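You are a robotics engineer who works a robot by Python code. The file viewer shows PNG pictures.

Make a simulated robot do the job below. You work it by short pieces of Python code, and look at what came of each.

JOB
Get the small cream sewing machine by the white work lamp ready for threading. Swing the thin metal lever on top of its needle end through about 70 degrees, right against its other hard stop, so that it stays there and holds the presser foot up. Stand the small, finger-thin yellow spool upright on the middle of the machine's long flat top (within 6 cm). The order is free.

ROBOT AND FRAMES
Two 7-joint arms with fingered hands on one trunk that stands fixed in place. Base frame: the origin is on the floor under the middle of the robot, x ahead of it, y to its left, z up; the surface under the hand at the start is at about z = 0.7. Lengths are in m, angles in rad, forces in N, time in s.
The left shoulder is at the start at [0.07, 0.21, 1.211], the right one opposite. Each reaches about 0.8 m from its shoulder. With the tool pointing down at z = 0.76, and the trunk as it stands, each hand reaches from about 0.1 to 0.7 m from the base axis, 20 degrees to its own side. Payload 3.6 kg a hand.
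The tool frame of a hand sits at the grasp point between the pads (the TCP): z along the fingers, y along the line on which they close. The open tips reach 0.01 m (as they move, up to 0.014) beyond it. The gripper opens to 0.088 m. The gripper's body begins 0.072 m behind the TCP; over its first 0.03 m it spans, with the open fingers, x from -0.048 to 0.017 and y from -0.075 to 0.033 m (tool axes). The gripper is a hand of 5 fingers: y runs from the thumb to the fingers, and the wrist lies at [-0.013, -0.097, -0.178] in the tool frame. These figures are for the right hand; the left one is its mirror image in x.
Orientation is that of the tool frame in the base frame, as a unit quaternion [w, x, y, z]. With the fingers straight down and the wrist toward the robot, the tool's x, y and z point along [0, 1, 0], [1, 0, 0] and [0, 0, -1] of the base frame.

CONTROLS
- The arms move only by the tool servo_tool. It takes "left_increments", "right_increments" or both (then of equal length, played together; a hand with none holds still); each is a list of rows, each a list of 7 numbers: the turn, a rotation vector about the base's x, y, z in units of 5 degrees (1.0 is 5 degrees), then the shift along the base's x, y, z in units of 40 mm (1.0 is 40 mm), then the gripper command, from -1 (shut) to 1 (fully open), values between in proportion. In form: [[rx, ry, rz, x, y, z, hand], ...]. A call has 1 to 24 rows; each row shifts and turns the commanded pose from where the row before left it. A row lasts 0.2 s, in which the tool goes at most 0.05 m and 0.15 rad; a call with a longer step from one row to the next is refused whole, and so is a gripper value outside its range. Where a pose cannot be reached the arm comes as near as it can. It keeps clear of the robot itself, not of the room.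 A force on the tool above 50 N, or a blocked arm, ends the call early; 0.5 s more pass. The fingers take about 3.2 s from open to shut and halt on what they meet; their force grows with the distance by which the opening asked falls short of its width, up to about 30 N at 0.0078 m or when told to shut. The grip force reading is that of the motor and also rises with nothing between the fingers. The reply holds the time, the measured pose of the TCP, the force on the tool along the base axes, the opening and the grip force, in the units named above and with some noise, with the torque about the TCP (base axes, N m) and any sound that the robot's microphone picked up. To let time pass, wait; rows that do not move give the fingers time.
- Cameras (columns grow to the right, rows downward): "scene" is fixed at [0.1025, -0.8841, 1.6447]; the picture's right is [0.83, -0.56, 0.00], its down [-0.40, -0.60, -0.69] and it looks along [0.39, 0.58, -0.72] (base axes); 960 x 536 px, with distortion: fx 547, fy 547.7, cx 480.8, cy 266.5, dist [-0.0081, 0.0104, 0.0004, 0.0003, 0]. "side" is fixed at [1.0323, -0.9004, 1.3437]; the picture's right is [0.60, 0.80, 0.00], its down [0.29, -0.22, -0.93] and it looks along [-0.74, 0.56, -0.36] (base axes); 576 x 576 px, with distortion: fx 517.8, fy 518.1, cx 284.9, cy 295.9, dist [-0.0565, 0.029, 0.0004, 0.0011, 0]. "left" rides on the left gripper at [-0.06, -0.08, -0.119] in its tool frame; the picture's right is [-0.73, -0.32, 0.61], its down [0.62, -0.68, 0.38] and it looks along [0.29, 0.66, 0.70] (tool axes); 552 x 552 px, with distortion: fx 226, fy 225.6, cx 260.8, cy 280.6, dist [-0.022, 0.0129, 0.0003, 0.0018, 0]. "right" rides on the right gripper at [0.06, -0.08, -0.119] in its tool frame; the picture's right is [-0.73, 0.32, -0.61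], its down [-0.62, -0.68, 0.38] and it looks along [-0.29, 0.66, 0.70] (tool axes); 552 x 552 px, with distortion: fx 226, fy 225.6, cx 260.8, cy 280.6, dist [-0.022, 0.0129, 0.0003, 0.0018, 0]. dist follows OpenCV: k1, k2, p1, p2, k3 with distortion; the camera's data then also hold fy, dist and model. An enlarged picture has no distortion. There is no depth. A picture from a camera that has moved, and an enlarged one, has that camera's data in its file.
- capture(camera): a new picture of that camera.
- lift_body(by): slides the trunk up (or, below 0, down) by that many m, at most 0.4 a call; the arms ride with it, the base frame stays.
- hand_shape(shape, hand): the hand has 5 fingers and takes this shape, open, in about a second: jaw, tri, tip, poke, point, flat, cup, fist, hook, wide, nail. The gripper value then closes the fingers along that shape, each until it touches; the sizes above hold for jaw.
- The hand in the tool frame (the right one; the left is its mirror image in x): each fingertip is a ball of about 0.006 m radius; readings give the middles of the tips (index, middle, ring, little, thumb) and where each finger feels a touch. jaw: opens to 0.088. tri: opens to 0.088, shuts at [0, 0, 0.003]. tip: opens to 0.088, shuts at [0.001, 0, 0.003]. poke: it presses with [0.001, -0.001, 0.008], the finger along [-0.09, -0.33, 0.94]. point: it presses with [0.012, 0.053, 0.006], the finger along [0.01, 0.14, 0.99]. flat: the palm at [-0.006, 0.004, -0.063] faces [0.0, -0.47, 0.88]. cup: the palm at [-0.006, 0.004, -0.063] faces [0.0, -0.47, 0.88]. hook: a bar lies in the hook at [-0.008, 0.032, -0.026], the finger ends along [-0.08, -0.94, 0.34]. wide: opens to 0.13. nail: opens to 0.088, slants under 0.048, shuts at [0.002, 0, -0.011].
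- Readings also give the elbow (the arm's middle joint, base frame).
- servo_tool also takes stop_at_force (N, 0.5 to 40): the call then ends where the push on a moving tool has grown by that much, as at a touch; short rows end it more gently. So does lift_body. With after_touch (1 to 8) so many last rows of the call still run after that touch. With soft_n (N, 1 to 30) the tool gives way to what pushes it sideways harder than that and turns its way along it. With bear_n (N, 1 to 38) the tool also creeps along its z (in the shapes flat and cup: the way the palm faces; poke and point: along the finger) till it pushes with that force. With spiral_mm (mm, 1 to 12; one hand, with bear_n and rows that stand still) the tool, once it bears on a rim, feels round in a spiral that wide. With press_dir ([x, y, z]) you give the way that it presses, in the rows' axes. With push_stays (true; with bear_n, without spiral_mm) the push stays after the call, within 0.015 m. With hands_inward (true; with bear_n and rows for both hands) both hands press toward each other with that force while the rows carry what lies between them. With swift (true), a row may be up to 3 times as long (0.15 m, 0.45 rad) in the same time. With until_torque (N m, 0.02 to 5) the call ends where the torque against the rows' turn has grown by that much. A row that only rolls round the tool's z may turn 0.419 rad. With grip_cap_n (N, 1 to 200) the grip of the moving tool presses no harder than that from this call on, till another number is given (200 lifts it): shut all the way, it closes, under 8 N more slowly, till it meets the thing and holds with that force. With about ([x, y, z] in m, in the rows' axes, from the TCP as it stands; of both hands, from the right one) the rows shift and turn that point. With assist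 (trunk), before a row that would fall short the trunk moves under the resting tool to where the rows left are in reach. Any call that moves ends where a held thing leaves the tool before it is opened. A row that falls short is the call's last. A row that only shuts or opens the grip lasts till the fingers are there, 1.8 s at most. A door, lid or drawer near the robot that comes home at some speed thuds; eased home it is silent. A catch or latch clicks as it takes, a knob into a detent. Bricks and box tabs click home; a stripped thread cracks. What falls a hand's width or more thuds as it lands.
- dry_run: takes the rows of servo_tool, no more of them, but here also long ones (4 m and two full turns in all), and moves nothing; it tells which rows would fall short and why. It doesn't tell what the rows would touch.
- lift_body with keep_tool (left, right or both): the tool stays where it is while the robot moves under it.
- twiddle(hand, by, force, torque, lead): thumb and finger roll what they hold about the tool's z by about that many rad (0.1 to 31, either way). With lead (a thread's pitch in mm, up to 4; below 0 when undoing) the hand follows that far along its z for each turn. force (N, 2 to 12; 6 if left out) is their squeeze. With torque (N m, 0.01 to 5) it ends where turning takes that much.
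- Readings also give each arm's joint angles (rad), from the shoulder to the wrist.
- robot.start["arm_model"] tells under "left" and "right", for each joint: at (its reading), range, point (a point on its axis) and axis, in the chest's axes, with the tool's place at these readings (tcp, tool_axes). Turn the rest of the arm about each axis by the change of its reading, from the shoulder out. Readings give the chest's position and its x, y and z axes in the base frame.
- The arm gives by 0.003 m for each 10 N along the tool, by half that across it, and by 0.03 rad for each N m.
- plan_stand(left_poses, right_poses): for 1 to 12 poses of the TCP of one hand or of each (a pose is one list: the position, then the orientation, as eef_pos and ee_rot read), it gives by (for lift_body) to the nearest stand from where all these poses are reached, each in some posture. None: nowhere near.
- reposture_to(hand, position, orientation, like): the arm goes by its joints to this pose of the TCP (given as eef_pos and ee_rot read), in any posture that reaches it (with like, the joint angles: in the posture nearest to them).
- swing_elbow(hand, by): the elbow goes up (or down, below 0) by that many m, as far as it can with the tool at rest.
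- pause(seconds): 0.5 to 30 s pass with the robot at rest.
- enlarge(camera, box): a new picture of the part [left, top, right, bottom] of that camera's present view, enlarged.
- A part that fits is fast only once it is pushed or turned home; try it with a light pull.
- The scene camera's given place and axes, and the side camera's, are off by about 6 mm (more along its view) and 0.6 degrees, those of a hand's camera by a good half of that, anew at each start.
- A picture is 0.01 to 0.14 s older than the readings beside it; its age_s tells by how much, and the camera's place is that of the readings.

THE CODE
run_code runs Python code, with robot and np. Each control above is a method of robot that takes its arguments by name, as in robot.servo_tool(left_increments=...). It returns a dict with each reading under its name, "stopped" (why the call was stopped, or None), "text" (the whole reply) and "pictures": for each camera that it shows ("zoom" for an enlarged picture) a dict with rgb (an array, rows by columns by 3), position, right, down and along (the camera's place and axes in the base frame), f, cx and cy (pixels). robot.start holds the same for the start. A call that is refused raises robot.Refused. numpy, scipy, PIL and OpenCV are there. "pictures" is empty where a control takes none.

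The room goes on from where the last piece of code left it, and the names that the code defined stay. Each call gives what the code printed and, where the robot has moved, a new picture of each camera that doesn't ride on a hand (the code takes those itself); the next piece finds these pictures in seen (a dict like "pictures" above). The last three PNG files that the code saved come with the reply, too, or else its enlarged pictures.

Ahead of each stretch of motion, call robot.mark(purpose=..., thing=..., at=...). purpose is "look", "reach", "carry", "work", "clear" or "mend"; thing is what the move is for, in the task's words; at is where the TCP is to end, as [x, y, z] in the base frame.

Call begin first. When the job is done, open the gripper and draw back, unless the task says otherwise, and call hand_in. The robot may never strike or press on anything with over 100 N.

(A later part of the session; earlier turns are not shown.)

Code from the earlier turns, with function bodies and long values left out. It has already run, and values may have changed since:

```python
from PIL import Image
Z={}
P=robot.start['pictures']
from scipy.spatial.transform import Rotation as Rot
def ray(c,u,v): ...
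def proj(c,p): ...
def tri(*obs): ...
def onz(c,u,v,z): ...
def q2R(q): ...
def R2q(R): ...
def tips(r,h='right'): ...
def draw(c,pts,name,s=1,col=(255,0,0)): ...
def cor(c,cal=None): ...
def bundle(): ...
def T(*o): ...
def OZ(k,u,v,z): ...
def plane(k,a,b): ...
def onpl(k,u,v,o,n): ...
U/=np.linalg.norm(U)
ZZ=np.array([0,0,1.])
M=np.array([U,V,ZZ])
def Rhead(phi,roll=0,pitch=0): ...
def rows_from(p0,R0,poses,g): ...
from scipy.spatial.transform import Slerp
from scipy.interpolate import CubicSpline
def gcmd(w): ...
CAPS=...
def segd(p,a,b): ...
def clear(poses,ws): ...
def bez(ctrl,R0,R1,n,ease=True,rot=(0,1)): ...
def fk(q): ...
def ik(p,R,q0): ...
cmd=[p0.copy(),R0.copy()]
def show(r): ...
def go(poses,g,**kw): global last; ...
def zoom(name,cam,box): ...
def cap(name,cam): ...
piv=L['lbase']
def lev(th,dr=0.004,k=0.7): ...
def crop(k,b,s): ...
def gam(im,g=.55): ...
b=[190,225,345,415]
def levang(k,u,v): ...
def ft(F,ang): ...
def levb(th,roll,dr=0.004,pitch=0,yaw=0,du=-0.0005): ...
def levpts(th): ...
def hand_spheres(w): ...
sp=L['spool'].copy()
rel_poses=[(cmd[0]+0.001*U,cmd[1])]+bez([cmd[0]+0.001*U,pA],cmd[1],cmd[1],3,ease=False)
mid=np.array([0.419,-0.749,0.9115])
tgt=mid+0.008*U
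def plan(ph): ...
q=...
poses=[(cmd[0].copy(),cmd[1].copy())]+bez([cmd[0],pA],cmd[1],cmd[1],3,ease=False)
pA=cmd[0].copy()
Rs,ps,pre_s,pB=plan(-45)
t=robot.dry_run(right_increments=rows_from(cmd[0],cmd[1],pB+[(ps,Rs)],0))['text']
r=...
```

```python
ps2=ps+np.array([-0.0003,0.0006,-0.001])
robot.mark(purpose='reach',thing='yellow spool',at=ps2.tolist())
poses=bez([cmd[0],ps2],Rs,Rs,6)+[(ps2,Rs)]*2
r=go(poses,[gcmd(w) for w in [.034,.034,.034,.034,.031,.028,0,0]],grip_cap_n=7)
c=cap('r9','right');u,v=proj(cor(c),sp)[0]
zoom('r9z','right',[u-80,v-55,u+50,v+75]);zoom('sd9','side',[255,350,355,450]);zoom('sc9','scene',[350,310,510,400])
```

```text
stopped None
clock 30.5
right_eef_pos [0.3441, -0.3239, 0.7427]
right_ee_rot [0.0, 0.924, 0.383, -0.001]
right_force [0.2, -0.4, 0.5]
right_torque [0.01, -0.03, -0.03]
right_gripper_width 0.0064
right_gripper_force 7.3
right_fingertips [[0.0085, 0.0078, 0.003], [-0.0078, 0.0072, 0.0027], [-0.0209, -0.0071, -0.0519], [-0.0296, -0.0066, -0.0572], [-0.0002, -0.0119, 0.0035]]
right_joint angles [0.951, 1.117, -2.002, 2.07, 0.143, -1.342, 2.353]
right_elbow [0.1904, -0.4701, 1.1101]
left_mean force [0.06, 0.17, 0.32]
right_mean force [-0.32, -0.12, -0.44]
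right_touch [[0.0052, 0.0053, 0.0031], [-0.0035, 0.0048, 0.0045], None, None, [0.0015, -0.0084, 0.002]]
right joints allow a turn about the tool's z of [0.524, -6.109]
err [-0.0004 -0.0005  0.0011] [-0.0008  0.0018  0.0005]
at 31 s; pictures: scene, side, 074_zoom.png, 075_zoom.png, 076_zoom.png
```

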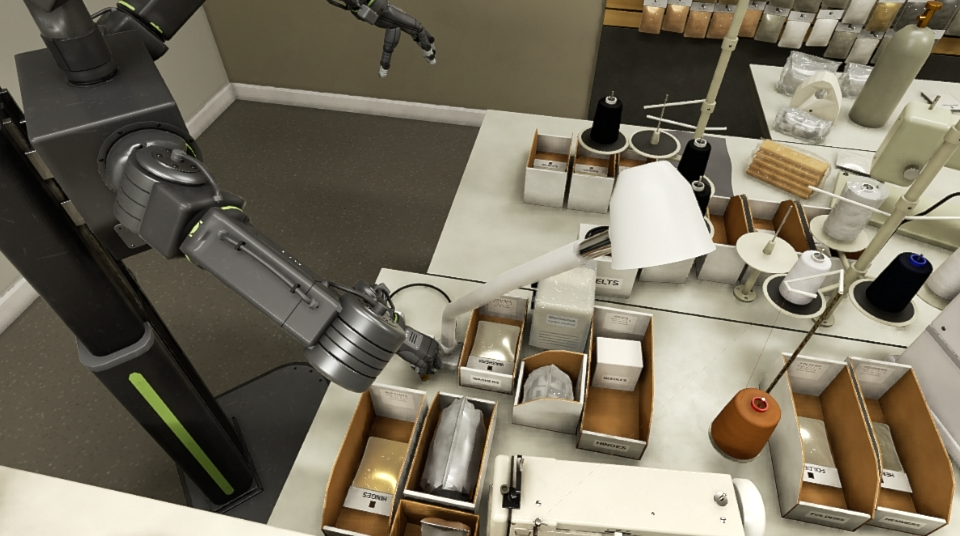

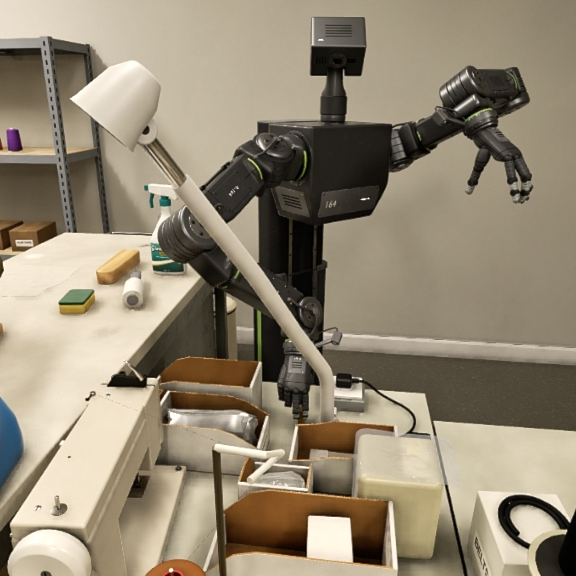

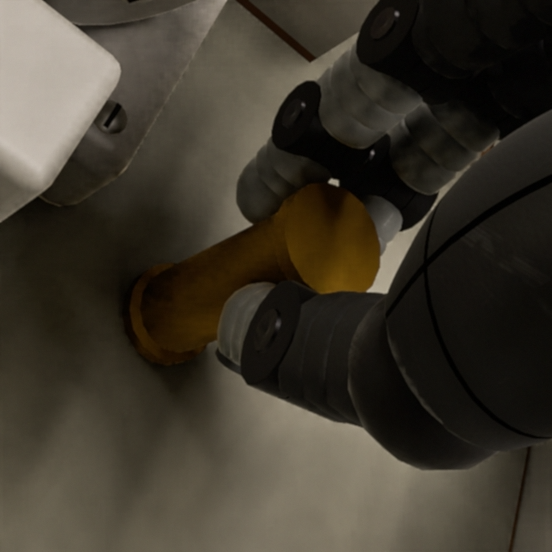

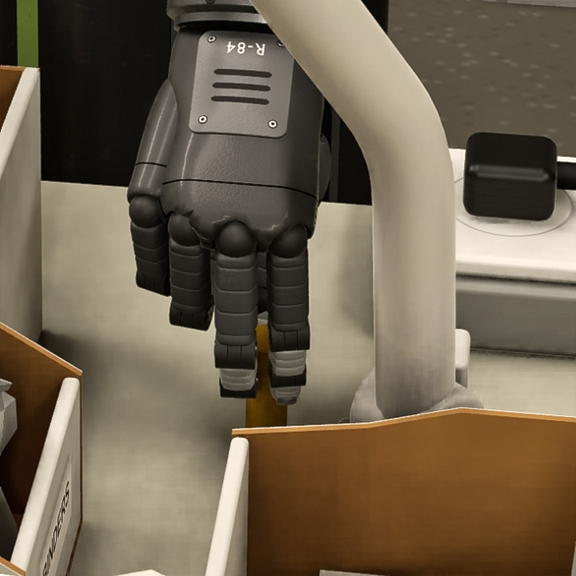

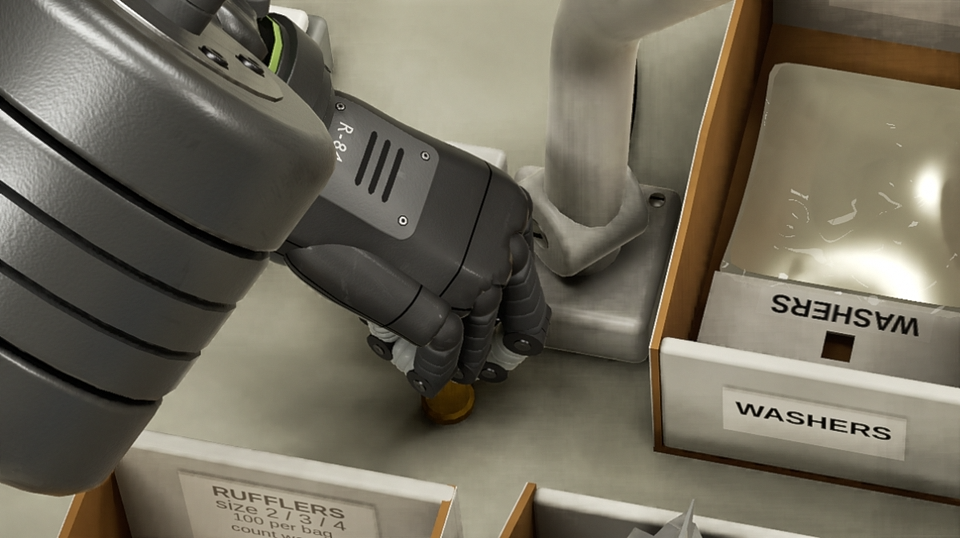

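```python
_hs=hand_spheres
def hs_spool(w): return np.vstack([_hs(w),[[0,0,z,.009] for z in [0.01,.02,.03,.038]]])
hand_spheres=hs_spool
CAPS['box2b']=([.20,-.545,.816],[.275,-.62,.816],.003)
CAPS['mback']=([.309,-.613,.912],[.565,-.812,.912],.001)
def spl(wp,R0,R1,n,rot=(0,1)):
    wp=np.array(wp);d=np.r_[0,np.cumsum(np.linalg.norm(np.diff(wp,axis=0),axis=1))]
    pts=CubicSpline(d,wp,bc_type='natural')(np.linspace(0,d[-1],600))
    s=np.r_[0,np.cumsum(np.linalg.norm(np.diff(pts,axis=0),axis=1))];s/=s[-1]
    v=np.minimum(1,np.minimum(np.arange(1,n+1)/4,np.arange(n,0,-1)/5));f=np.cumsum(v)/v.sum();sl=Slerp([0,1],Rot.from_matrix([R0,R1]))
    return [(np.array([np.interp(a,s,pts[:,k]) for k in range(3)]),sl(np.clip((a-rot[0])/(rot[1]-rot[0]),0,1)).as_matrix()) for a in f]
Rp=Rhead(-38);pp=tgt+[0,0,0.0415];pre_p=pp+[0,0,.015]
pC=spl([cmd[0],cmd[0]+[-.003,-.002,.045],[.325,-.37,.865],[.312,-.47,.925],[.335,-.58,.985],[.385,-.68,1.02],[.415,-.738,1.012],pre_p],Rs,Rp,24,rot=(.15,.6))
print(np.array([p for p,_ in pC]).round(3))
print(clear(pC,.008));print(clear([(pp,Rp)],.034)['thread'])
print(robot.dry_run(right_increments=rows_from(cmd[0],cmd[1],pC,-1))['text'])
```

```text
[[ 0.344 -0.323  0.749]
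 [ 0.343 -0.323  0.764]
 [ 0.342 -0.325  0.787]
 [ 0.337 -0.334  0.815]
 [ 0.332 -0.349  0.841]
 [ 0.326 -0.368  0.863]
 [ 0.32  -0.391  0.882]
 [ 0.316 -0.416  0.898]
 [ 0.313 -0.443  0.912]
 [ 0.312 -0.47   0.925]
 [ 0.314 -0.497  0.939]
 [ 0.318 -0.523  0.954]
 [ 0.324 -0.548  0.968]
 [ 0.333 -0.574  0.982]
 [ 0.343 -0.599  0.994]
 [ 0.356 -0.624  1.005]
 [ 0.369 -0.65   1.013]
 [ 0.383 -0.676  1.019]
 [ 0.397 -0.703  1.022]
 [ 0.41  -0.729  1.018]
 [ 0.419 -0.745  1.002]
 [ 0.423 -0.75   0.986]
 [ 0.424 -0.753  0.974]
 [ 0.425 -0.754  0.968]]
{'post': (0.016, 0, [0.011, 0.037, -0.025]), 'larm': (0.022, 3, [0.011, 0.026, -0.042]), 'head': (0.042, 19, [-0.013, -0.097, -0.178]), 'thread': (0.023, 19, [0.0, 0.0, 0.038]), 'box1': (0.029, 6, [0.0, 0.0, 0.038]), 'box1v': (0.03, 6, [0.0, 0.0, 0.038]), 'box2': (0.016, 0, [-0.039, 0.028, -0.025]), 'wash': (0.023, 0, [0.011, 0.037, -0.025]), 'switch': (0.021, 0, [0.007, 0.01, 0.003]), 'lever': (0.036, 15, [0.0, 0.0, 0.038]), 'box2b': (0.128, 11, [0.0, 0.0, 0.038]), 'mback': (0.034, 23, [0.0, 0.0, 0.038])}
(0.02, 0, [0.0, -0.026, -0.007])
every row is in reach
right fingertips at the last pose, as now bent (base frame): [[0.437, -0.754, 0.965], [0.426, -0.766, 0.965], [0.408, -0.768, 1.02], [0.402, -0.775, 1.025], [0.416, -0.748, 0.965]]
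at 31 s; pictures: scene, side
```

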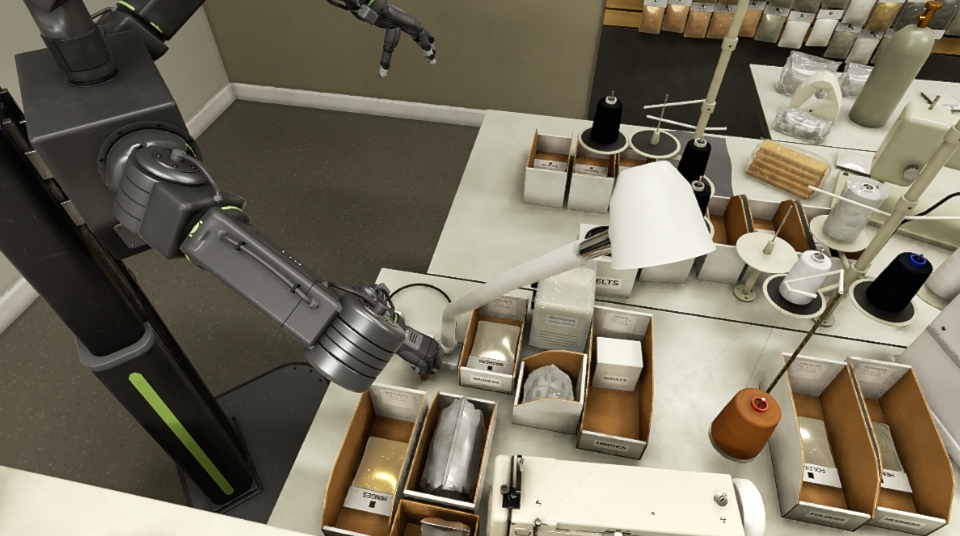

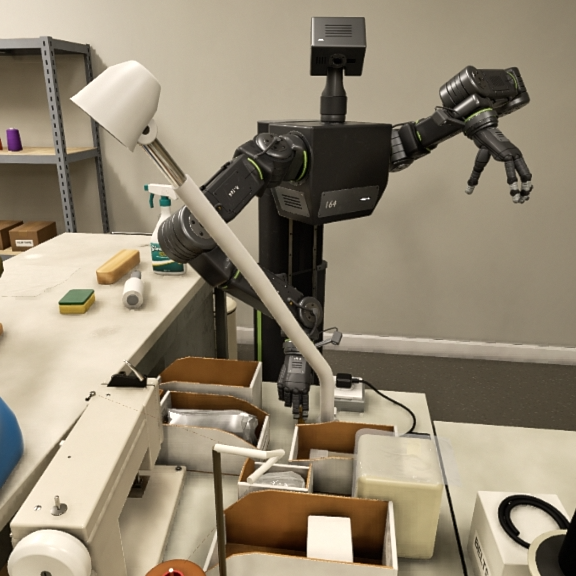

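```python
X=np.array([1.,0,0])
ra=onpl('sd_lamp',270,362,np.array([.424,0,0]),X);rb=onpl('sd_lamp',67,188,np.array([.424,0,0]),X);print(ra,rb)
rc,res=T(('sd_lamp',168,275),('sc_lamp',672,243));print(rc,res)
top,res=T(('sd_lamp',305,108),('sc_lamp',632,52));print(top,res)
axs=(rc-top)/np.linalg.norm(rc-top);e1=np.cross(axs,X);e1/=np.linalg.norm(e1);e2=np.cross(axs,e1)
rad=np.hypot(203,174)/2/Z['sd_lamp']['f']*np.linalg.norm(rc-Z['side']['position'])*.92
rim=np.array([rc+rad*(np.cos(a)*e1+np.sin(a)*e2) for a in np.linspace(0,6.28,40)]);print(rad,rim[:,2].min())
q=np.array(last['right_joint angles']);dm=[]
for p,R in pC:
    q=ik(p,R,q);a,_=fk(q);dm.append(min(segd(rim,a[3],a[5]).min(),segd(np.linspace(CAPS['larm'][0],CAPS['larm'][1],50),a[3],a[5]).min()-.019))
print(np.round(dm,3))
if min(dm)>0.095:
    robot.mark(purpose='carry',thing='yellow spool',at=pp.tolist())
    r=go(pC,-1)
    u,v=proj(cor(Z['side']),pp)[0];zoom('sd10','side',[u-48,v-52,u+48,v+44])
    zoom('sc10','scene',[540,440,710,536])
    c=cap('r10','right');u,v=proj(cor(c),pre_p+[0,0,.011])[0];zoom('r10z','right',[u-80,v-55,u+50,v+75])
```

```text
[ 0.424  -0.6596  1.285 ] [ 0.424  -0.7257  1.3464]
[ 0.4192 -0.6918  1.3179] [0.0014 0.0014]
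[ 0.4318 -0.6417  1.3724] [0.0021 0.0021]
0.04958161862547577 1.2838919492446195
[0.148 0.153 0.162 0.171 0.178 0.182 0.184 0.183 0.18  0.177 0.172 0.166
 0.159 0.15  0.14  0.129 0.119 0.111 0.109 0.114 0.125 0.134 0.139 0.141]
stopped None
clock 35.8
right_eef_pos [0.4259, -0.7541, 0.9683]
right_ee_rot [-0.001, 0.898, 0.44, 0.001]
right_force [0.0, -0.4, 0.3]
right_torque [0.0, -0.01, 0.0]
right_gripper_width 0.0063
right_gripper_force 6.7
right_fingertips [[0.0068, 0.0091, 0.0039], [-0.0076, 0.0072, 0.0032], [-0.0215, -0.0041, -0.0552], [-0.0297, -0.0045, -0.0584], [0.0013, -0.0117, 0.0031]]
right_joint angles [1.178, 1.497, -1.386, 0.899, 1.639, -0.745, 0.07]
right_elbow [0.118, -0.5132, 1.1969]
right_touch [[0.0048, 0.0063, 0.0029], [-0.0045, 0.0055, 0.0036], None, None, [0.0003, -0.0083, 0.0022]]
right joints allow a turn about the tool's z of [1.396, -0.349]
err [ 0.0006 -0.0001  0.0003] [ 0.0027 -0.0009  0.0036]
at 36 s; pictures: scene, side, 081_zoom.png, 082_zoom.png, 084_zoom.png
```

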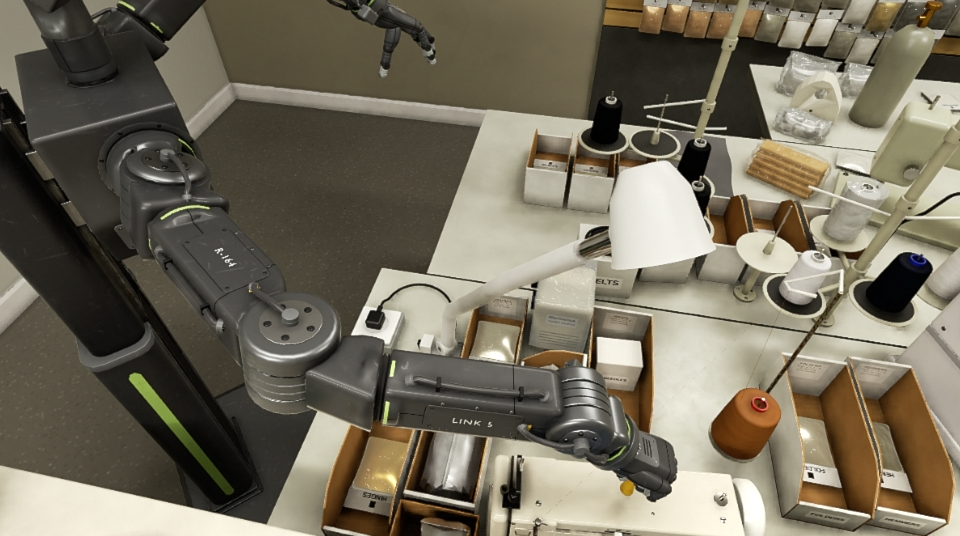

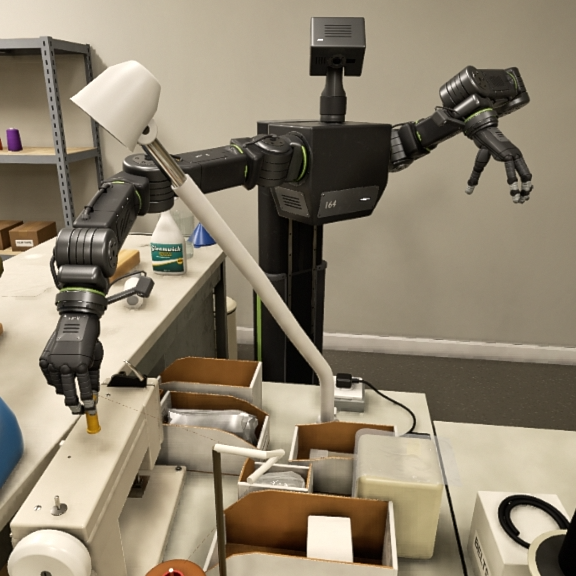

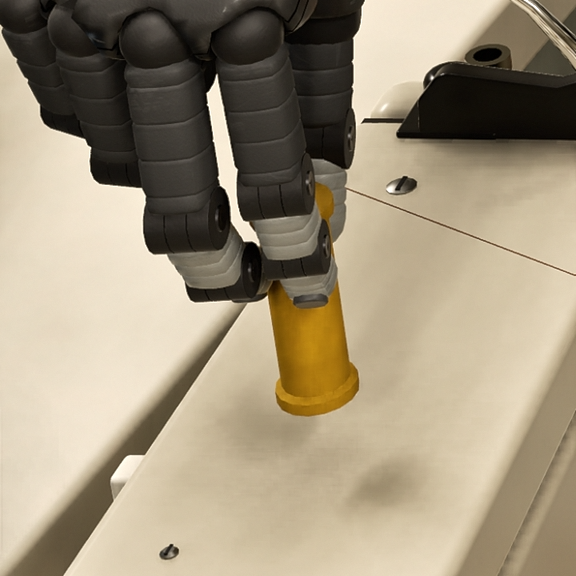

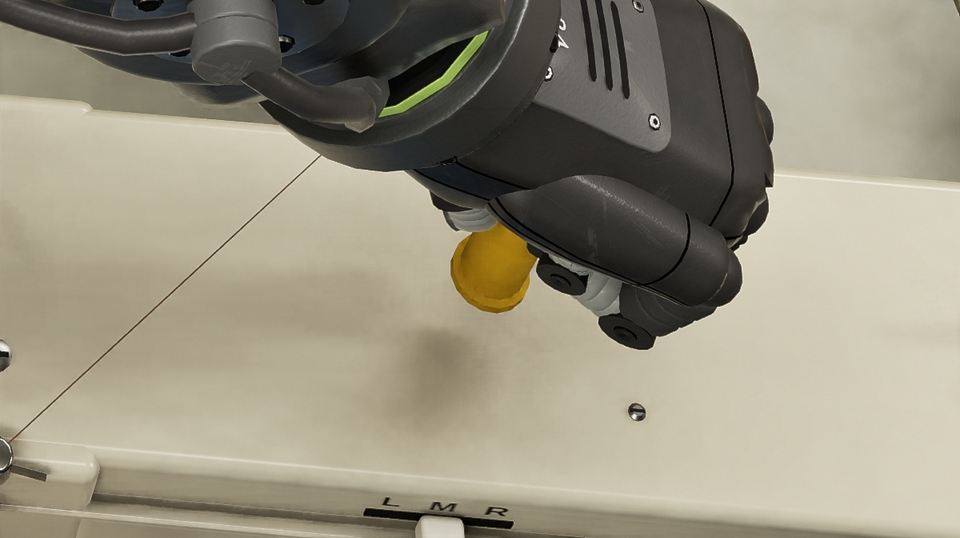

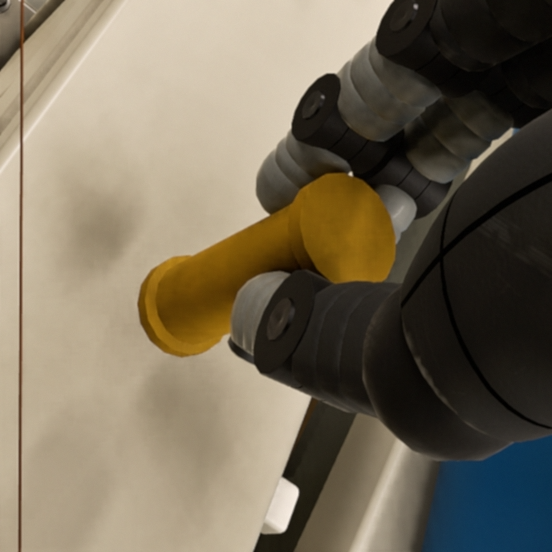

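```python
bot,res=T(('sd10',317.5,387),('sc10',490.5,270));print(bot,res)
o1,n1=plane('sd10',(305,305),(315.5,375))
o2,n2=plane('r10z',(346,229),(187,305))
axv=np.cross(n1,n2);axv/=np.linalg.norm(axv)*np.sign(axv[2]);print('axis',M@axv)
def cyl(base):
    return np.array([base+[0.009*np.cos(a),0.009*np.sin(a),z] for z in [0,0.052] for a in np.linspace(0,6.28,13)])
draw(cor(Z['sd10']),cyl(bot-[0,0,.0015]),'a.png',2);draw(cor(Z['r10z']),cyl(bot-[0,0,.0015]),'b.png',2)
print(T(('sd10',169,551),('sc10',637,411)), 'shadow',T(('sd10',388,483),('r10z',104,228)))
```

```text
[ 0.4247 -0.7514  0.9311] [0.0002 0.0002]
axis [0.0347 0.0179 0.9992]
(array([ 0.4383, -0.7908,  0.9127]), array([0., 0.])) shadow (array([ 0.4436, -0.7459,  0.9138]), array([0.0018, 0.0018]))
at 36 s; pictures: a.png, b.png
```

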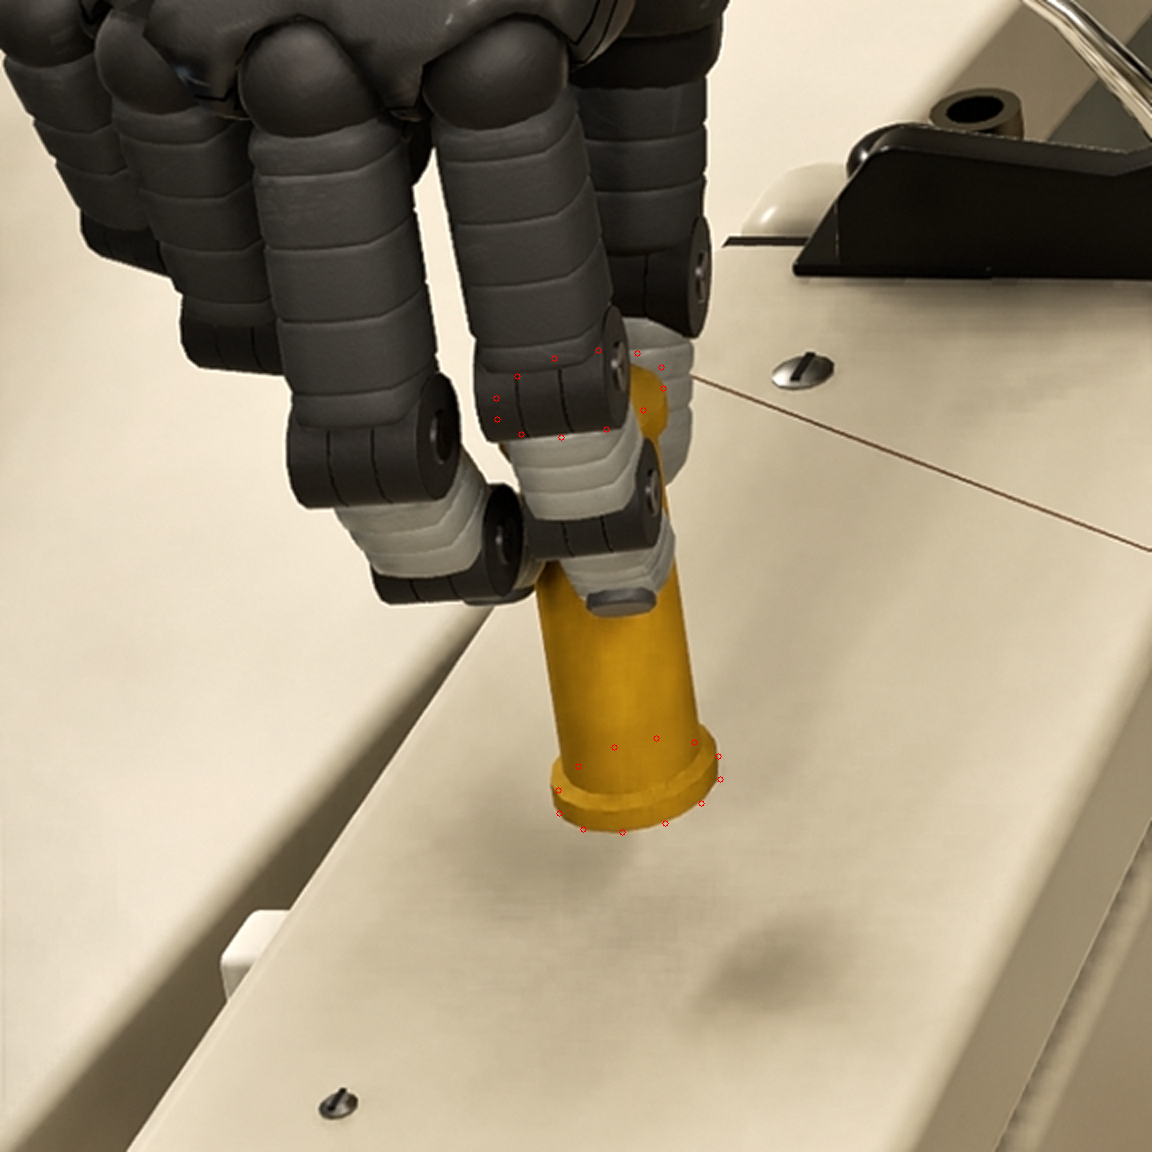

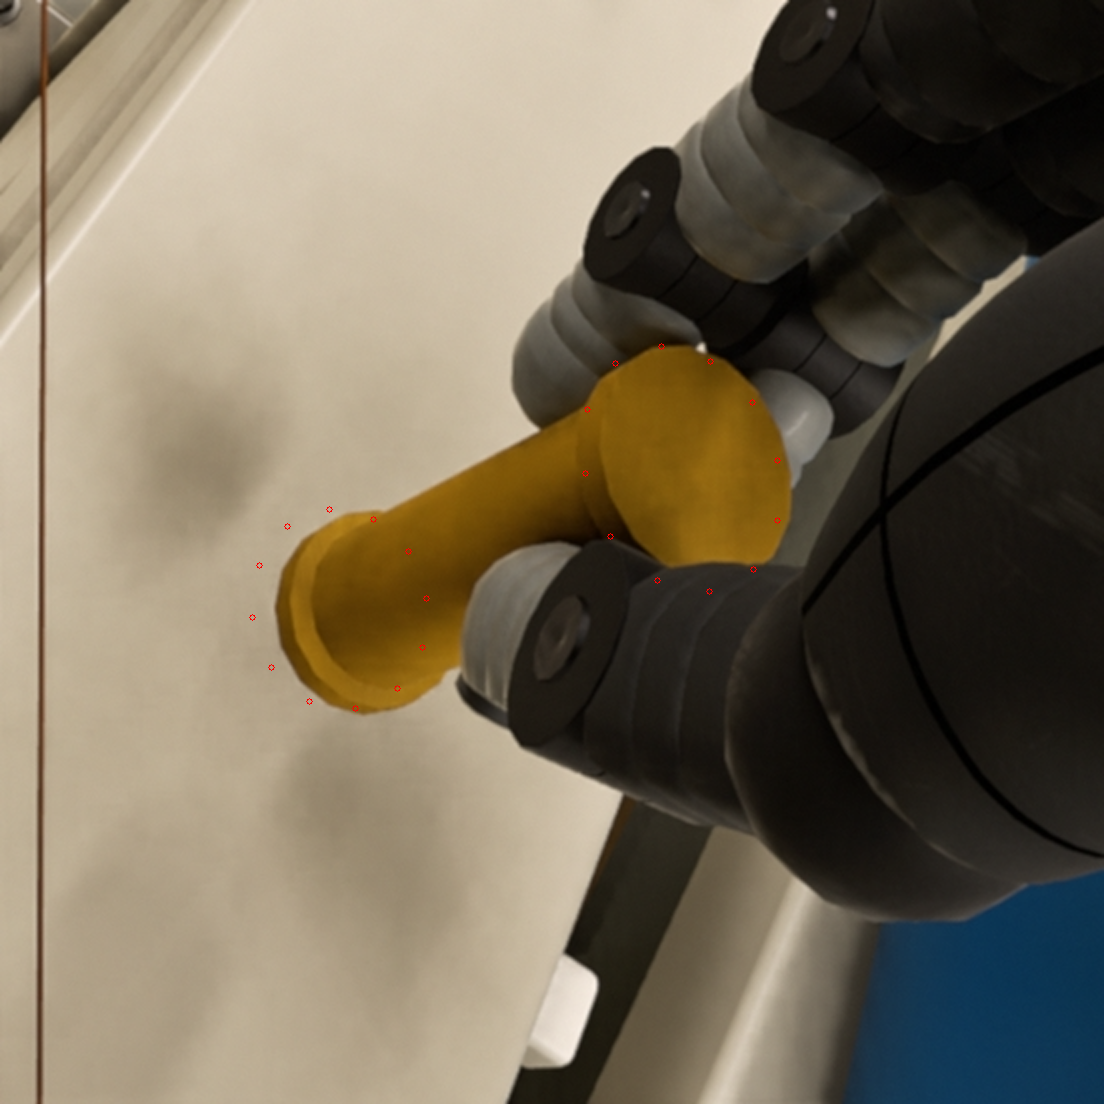

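```python
robot.mark(purpose='carry',thing='yellow spool',at=(cmd[0]-[0,0,.018]).tolist())
dz=np.cumsum([.003,.004,.004,.002,.0015,.001,.001,.001,.001,.001,.001,.001,.001,.001])
Rp2=Rot.from_rotvec(np.cross(axv,ZZ)*.5).as_matrix()@Rp
sl=Slerp([0,1],Rot.from_matrix([Rp,Rp2]))
poses=[(cmd[0]-[0,0,d],sl(min(1,d/.012)).as_matrix()) for d in dz]
r=go(poses,-1,stop_at_force=2)
u,v=proj(cor(Z['side']),pp)[0];zoom('sd11','side',[u-48,v-52,u+48,v+44])
c=cap('r11','right');u,v=proj(cor(c),cmd[0]+[0,0,.011])[0];zoom('r11z','right',[u-80,v-55,u+50,v+75])
```

```text
stopped stopped in row 11 (right hand): the force on the tool changed by as much as was asked; the commanded pose now lies on the row's line, as far along as the tool got
clock 38.4
right_eef_pos [0.4253, -0.7543, 0.9505]
right_ee_rot [0.004, 0.899, 0.439, 0.008]
right_force [0.6, 0.6, 1.5]
right_torque [-0.02, 0.02, -0.07]
right_gripper_width 0.0063
right_gripper_force 7.5
right_fingertips [[0.0068, 0.0091, 0.0039], [-0.0076, 0.0072, 0.0032], [-0.0215, -0.0041, -0.0552], [-0.0297, -0.0045, -0.0584], [0.0013, -0.0117, 0.0031]]
right_joint angles [1.124, 1.485, -1.401, 0.881, 1.698, -0.672, 0.051]
right_elbow [0.1203, -0.5145, 1.1944]
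right_touch [[0.0053, 0.0059, 0.0034], [-0.005, 0.0053, 0.0043], None, None, [0.0008, -0.0076, 0.0032]]
right joints allow a turn about the tool's z of [1.396, -0.349]
stopped in row 11 (right hand) the force on the tool changed by as much as was asked; the commanded pose now lies on the row's line, as far along as the tool got
err [ 0.     -0.0003  0.006 ] [0.0036 0.0013 0.001 ]
at 38 s; pictures: scene, side, 087_zoom.png, 089_zoom.png
```

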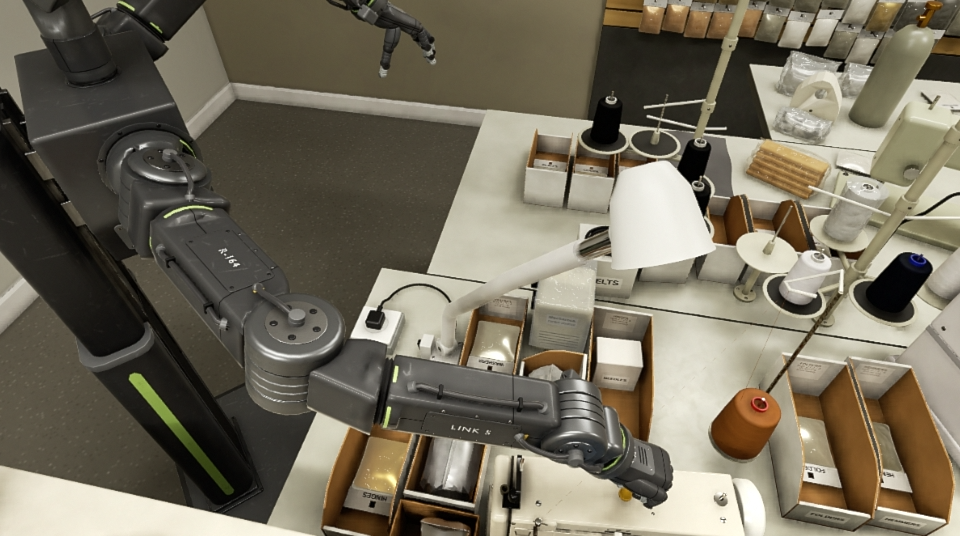

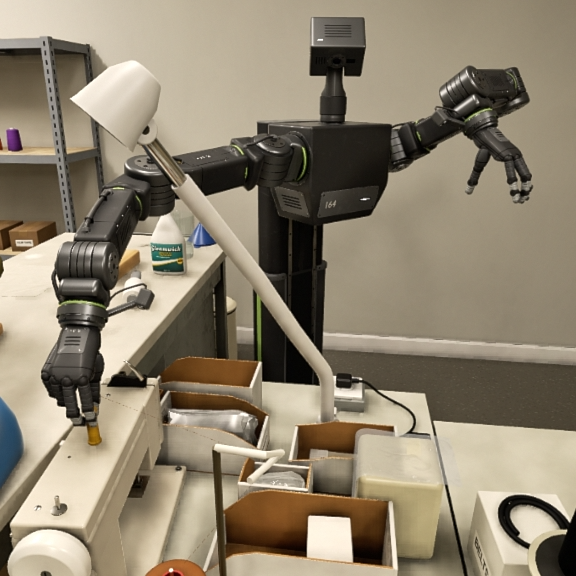

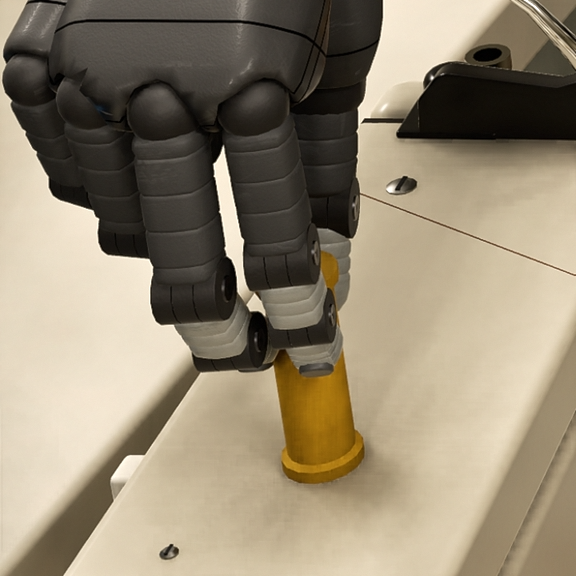

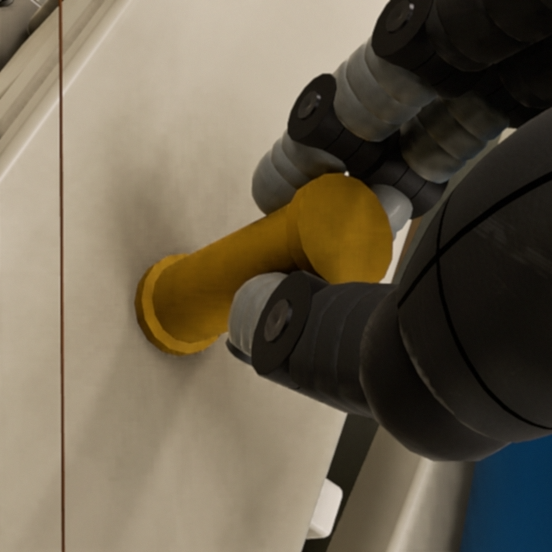

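```python
hand_spheres=_hs
CAPS['spool']=([.4247,-.7525,.915],[.4247,-.7525,.958],.009)
end=np.array([.245,-.66,1.07])
pD=bez([cmd[0],cmd[0]+[0,0,.055],cmd[0]+[0,0,.075],[.36,-.73,1.04],end],cmd[1],Rhead(-30),14,rot=(.3,1))
wD=[.038]*4+list(np.linspace(.042,.08,10))
print(np.array([p for p,_ in pD]).round(3));print({k:v[:2] for k,v in clear(pD,wD).items()})
t=robot.dry_run(right_increments=rows_from(cmd[0],cmd[1],pD,0))['text'];print(t.split('\n')[0])
robot.mark(purpose='clear',thing='yellow spool',at=end.tolist())
r=go([(cmd[0].copy(),cmd[1].copy())],gcmd(.038))
if t.startswith('every') and r['right_gripper_width']>0.033 and not r.get('right_touch') and min(v[0] for v in clear(pD,wD).values())>0.005:
    r=go(pD,[gcmd(w) for w in wD])
zoom('sd12','side',[50,345,170,465]);zoom('sc12','scene',[470,370,780,536]);zoom('sd_foot12','side',[95,430,190,525])
```

```text
[[ 0.425 -0.754  0.958]
 [ 0.425 -0.754  0.973]
 [ 0.421 -0.753  0.996]
 [ 0.409 -0.747  1.014]
 [ 0.391 -0.739  1.026]
 [ 0.372 -0.73   1.034]
 [ 0.352 -0.72   1.041]
 [ 0.332 -0.71   1.047]
 [ 0.313 -0.699  1.052]
 [ 0.293 -0.688  1.057]
 [ 0.274 -0.677  1.063]
 [ 0.259 -0.669  1.066]
 [ 0.25  -0.663  1.069]
 [ 0.245 -0.66   1.07 ]]
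{'post': (0.359, 0), 'larm': (0.059, 4), 'head': (0.049, 3), 'thread': (0.02, 0), 'box1': (0.336, 0), 'box1v': (0.336, 0), 'box2': (0.318, 0), 'wash': (0.389, 0), 'switch': (0.456, 0), 'lever': (0.077, 6), 'box2b': (0.216, 0), 'mback': (0.047, 0), 'spool': (0.008, 0)}
every row is in reach
stopped None
clock 40.3
right_eef_pos [0.4254, -0.7543, 0.9501]
right_ee_rot [0.004, 0.899, 0.439, 0.008]
right_force [0.4, -0.6, 1.0]
right_torque [-0.03, 0.03, 0.03]
right_gripper_width 0.0364
right_gripper_force 0.0
right_fingertips [[0.0078, 0.0247, 0.0043], [-0.0067, 0.0252, 0.0034], [-0.0218, -0.0057, -0.0475], [-0.0305, -0.0065, -0.0533], [0.0001, -0.0247, 0.0025]]
right_joint angles [1.122, 1.485, -1.401, 0.881, 1.698, -0.67, 0.052]
right_elbow [0.1221, -0.514, 1.1948]
left_mean force [0.03, 0.01, -0.01]
right_mean force [-0.13, 0.04, 0.32]
right joints allow a turn about the tool's z of [1.396, -0.349]
err [ 0.0001  0.     -0.0004] [0. 0. 0.]
stopped None
clock 43.6
right_eef_pos [0.2455, -0.6609, 1.0706]
right_ee_rot [0.002, 0.865, 0.502, 0.002]
right_force [-0.6, 0.5, 0.2]
right_torque [-0.02, 0.01, -0.02]
right_gripper_width 0.081
right_gripper_force 0.0
right_fingertips [[0.0068, 0.046, 0.0023], [-0.0072, 0.0462, 0.0041], [-0.0218, -0.0057, -0.0475], [-0.0309, -0.0064, -0.0518], [-0.0001, -0.0469, 0.0023]]
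right_joint angles [1.299, 2.258, -1.396, 1.785, 1.682, -0.846, 0.079]
right_elbow [-0.0943, -0.4643, 1.2636]
right joints allow a turn about the tool's z of [2.618, -1.047]
err [ 0.0005 -0.0009  0.0006] [-0.0015 -0.0055  0.0045]
at 44 s; pictures: scene, side, 094_zoom.png, 095_zoom.png, 096_zoom.png
```

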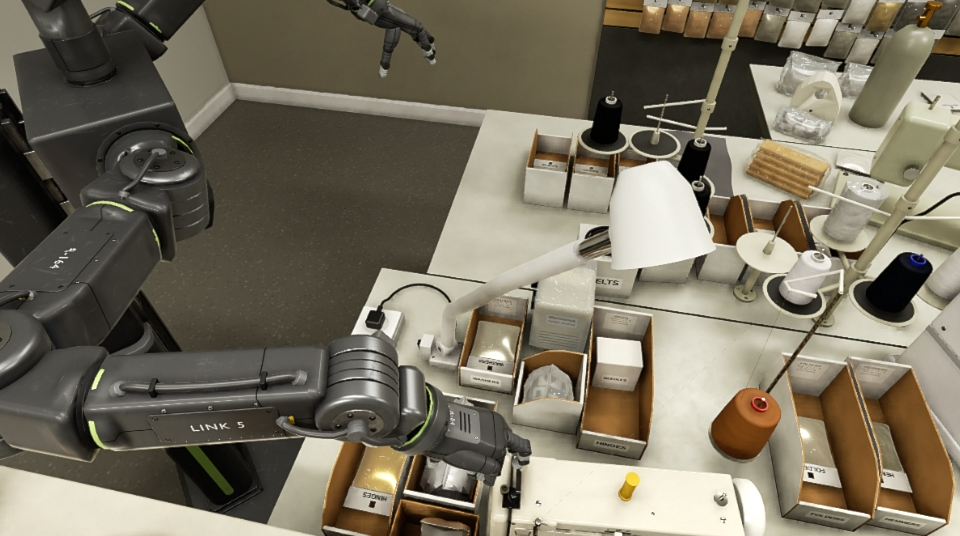

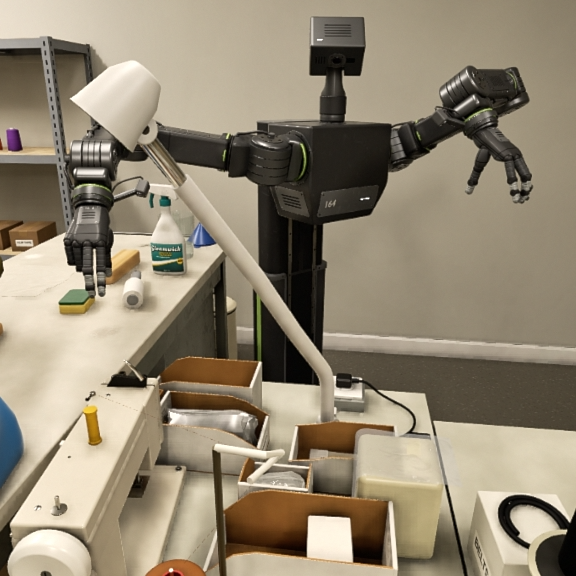

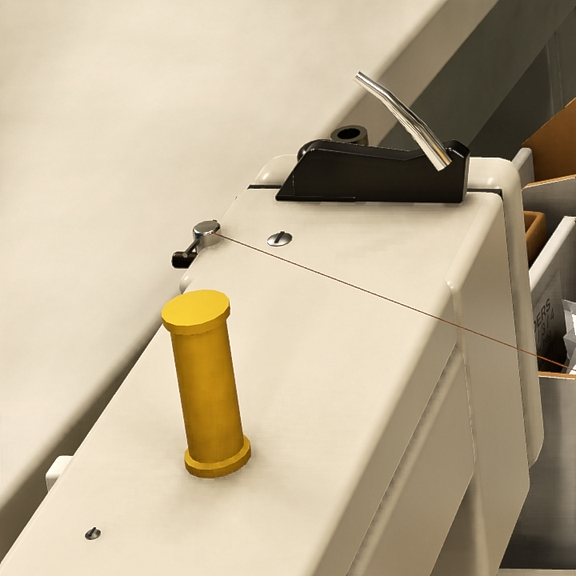

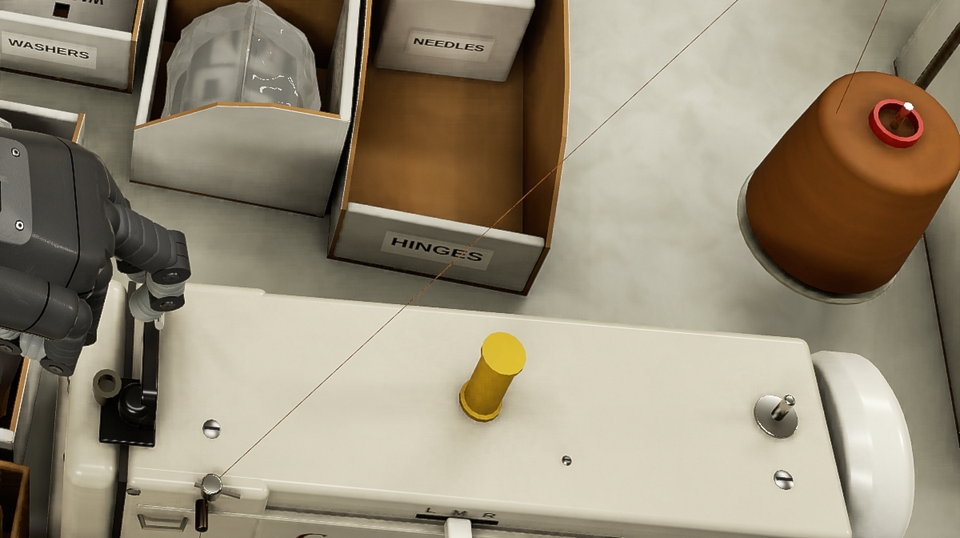

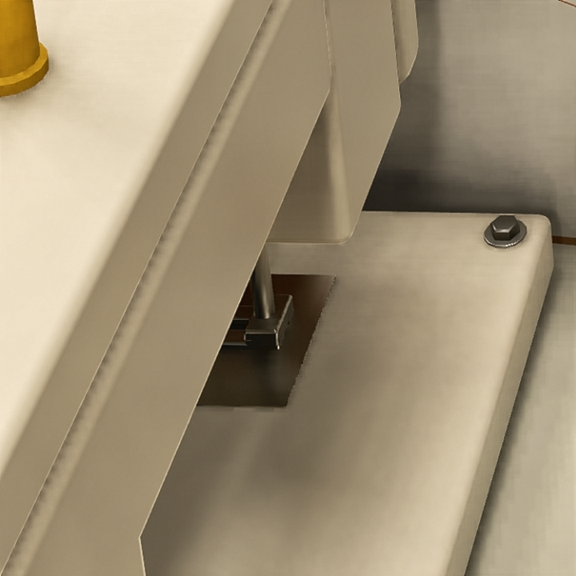

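```python
tp,_=T(('sd12',196,308),('sc12',503.5,354));bt,_=T(('sd12',217.5,455),('sc12',481,400))
print(tp,bt,'off middle',np.linalg.norm((bt-mid)[:2]),'tilt',np.degrees(np.arccos((tp-bt)[2]/np.linalg.norm(tp-bt))))
print('lever swing',levang('sd_lever',426,134)[1]-levang('sd12',357,75)[1])
print('foot dz',onpl('sd_foot12',264,318,piv,U)[2]-onpl('sd_foot',262,289,piv,U)[2])
d=[np.abs(seen[k]['rgb'].astype(int)-P[k]['rgb'].astype(int)).max(2) for k in ['scene','side']]
Image.fromarray(np.clip(np.hstack([d[0],d[1][40:]])*3,0,255).astype(np.uint8)).save('a.png')
```

```text
[ 0.425  -0.7523  0.9624] [ 0.4254 -0.7525  0.9134] off middle 0.007346552410575323 tilt 0.5589559052687426
lever swing 68.09337601785245
foot dz -0.01054520221645161
at 44 s; pictures: a.png
```

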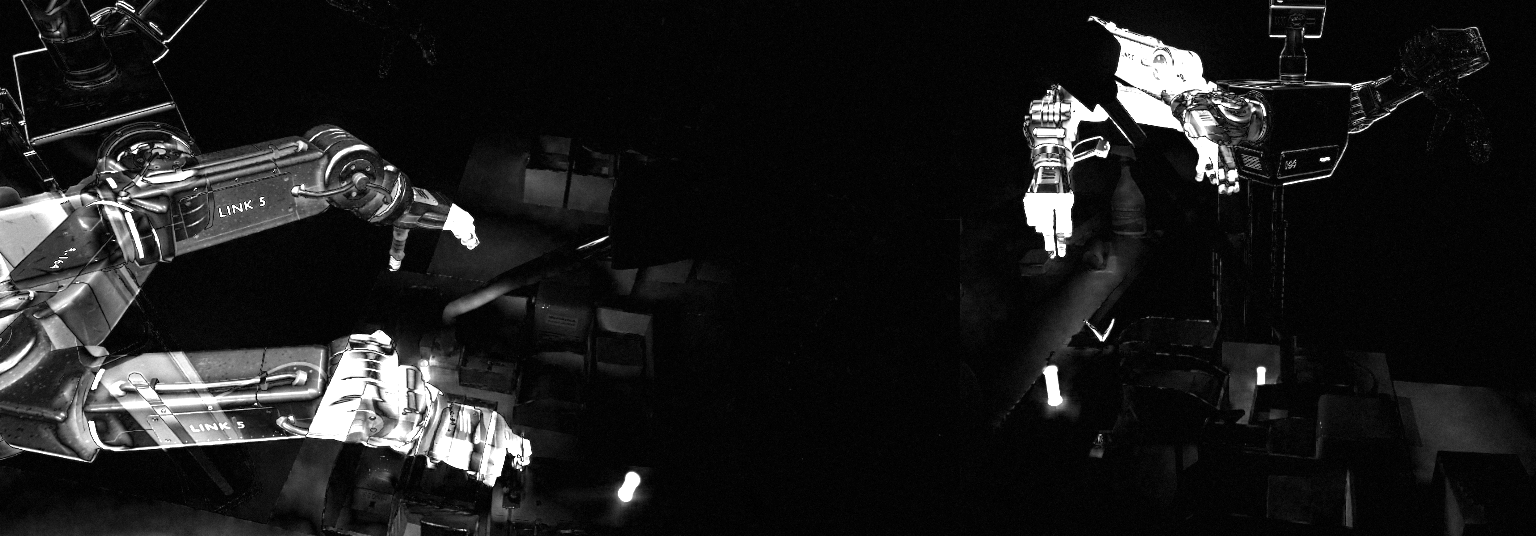

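Request:
hand_in()

```text
Handed in.
```

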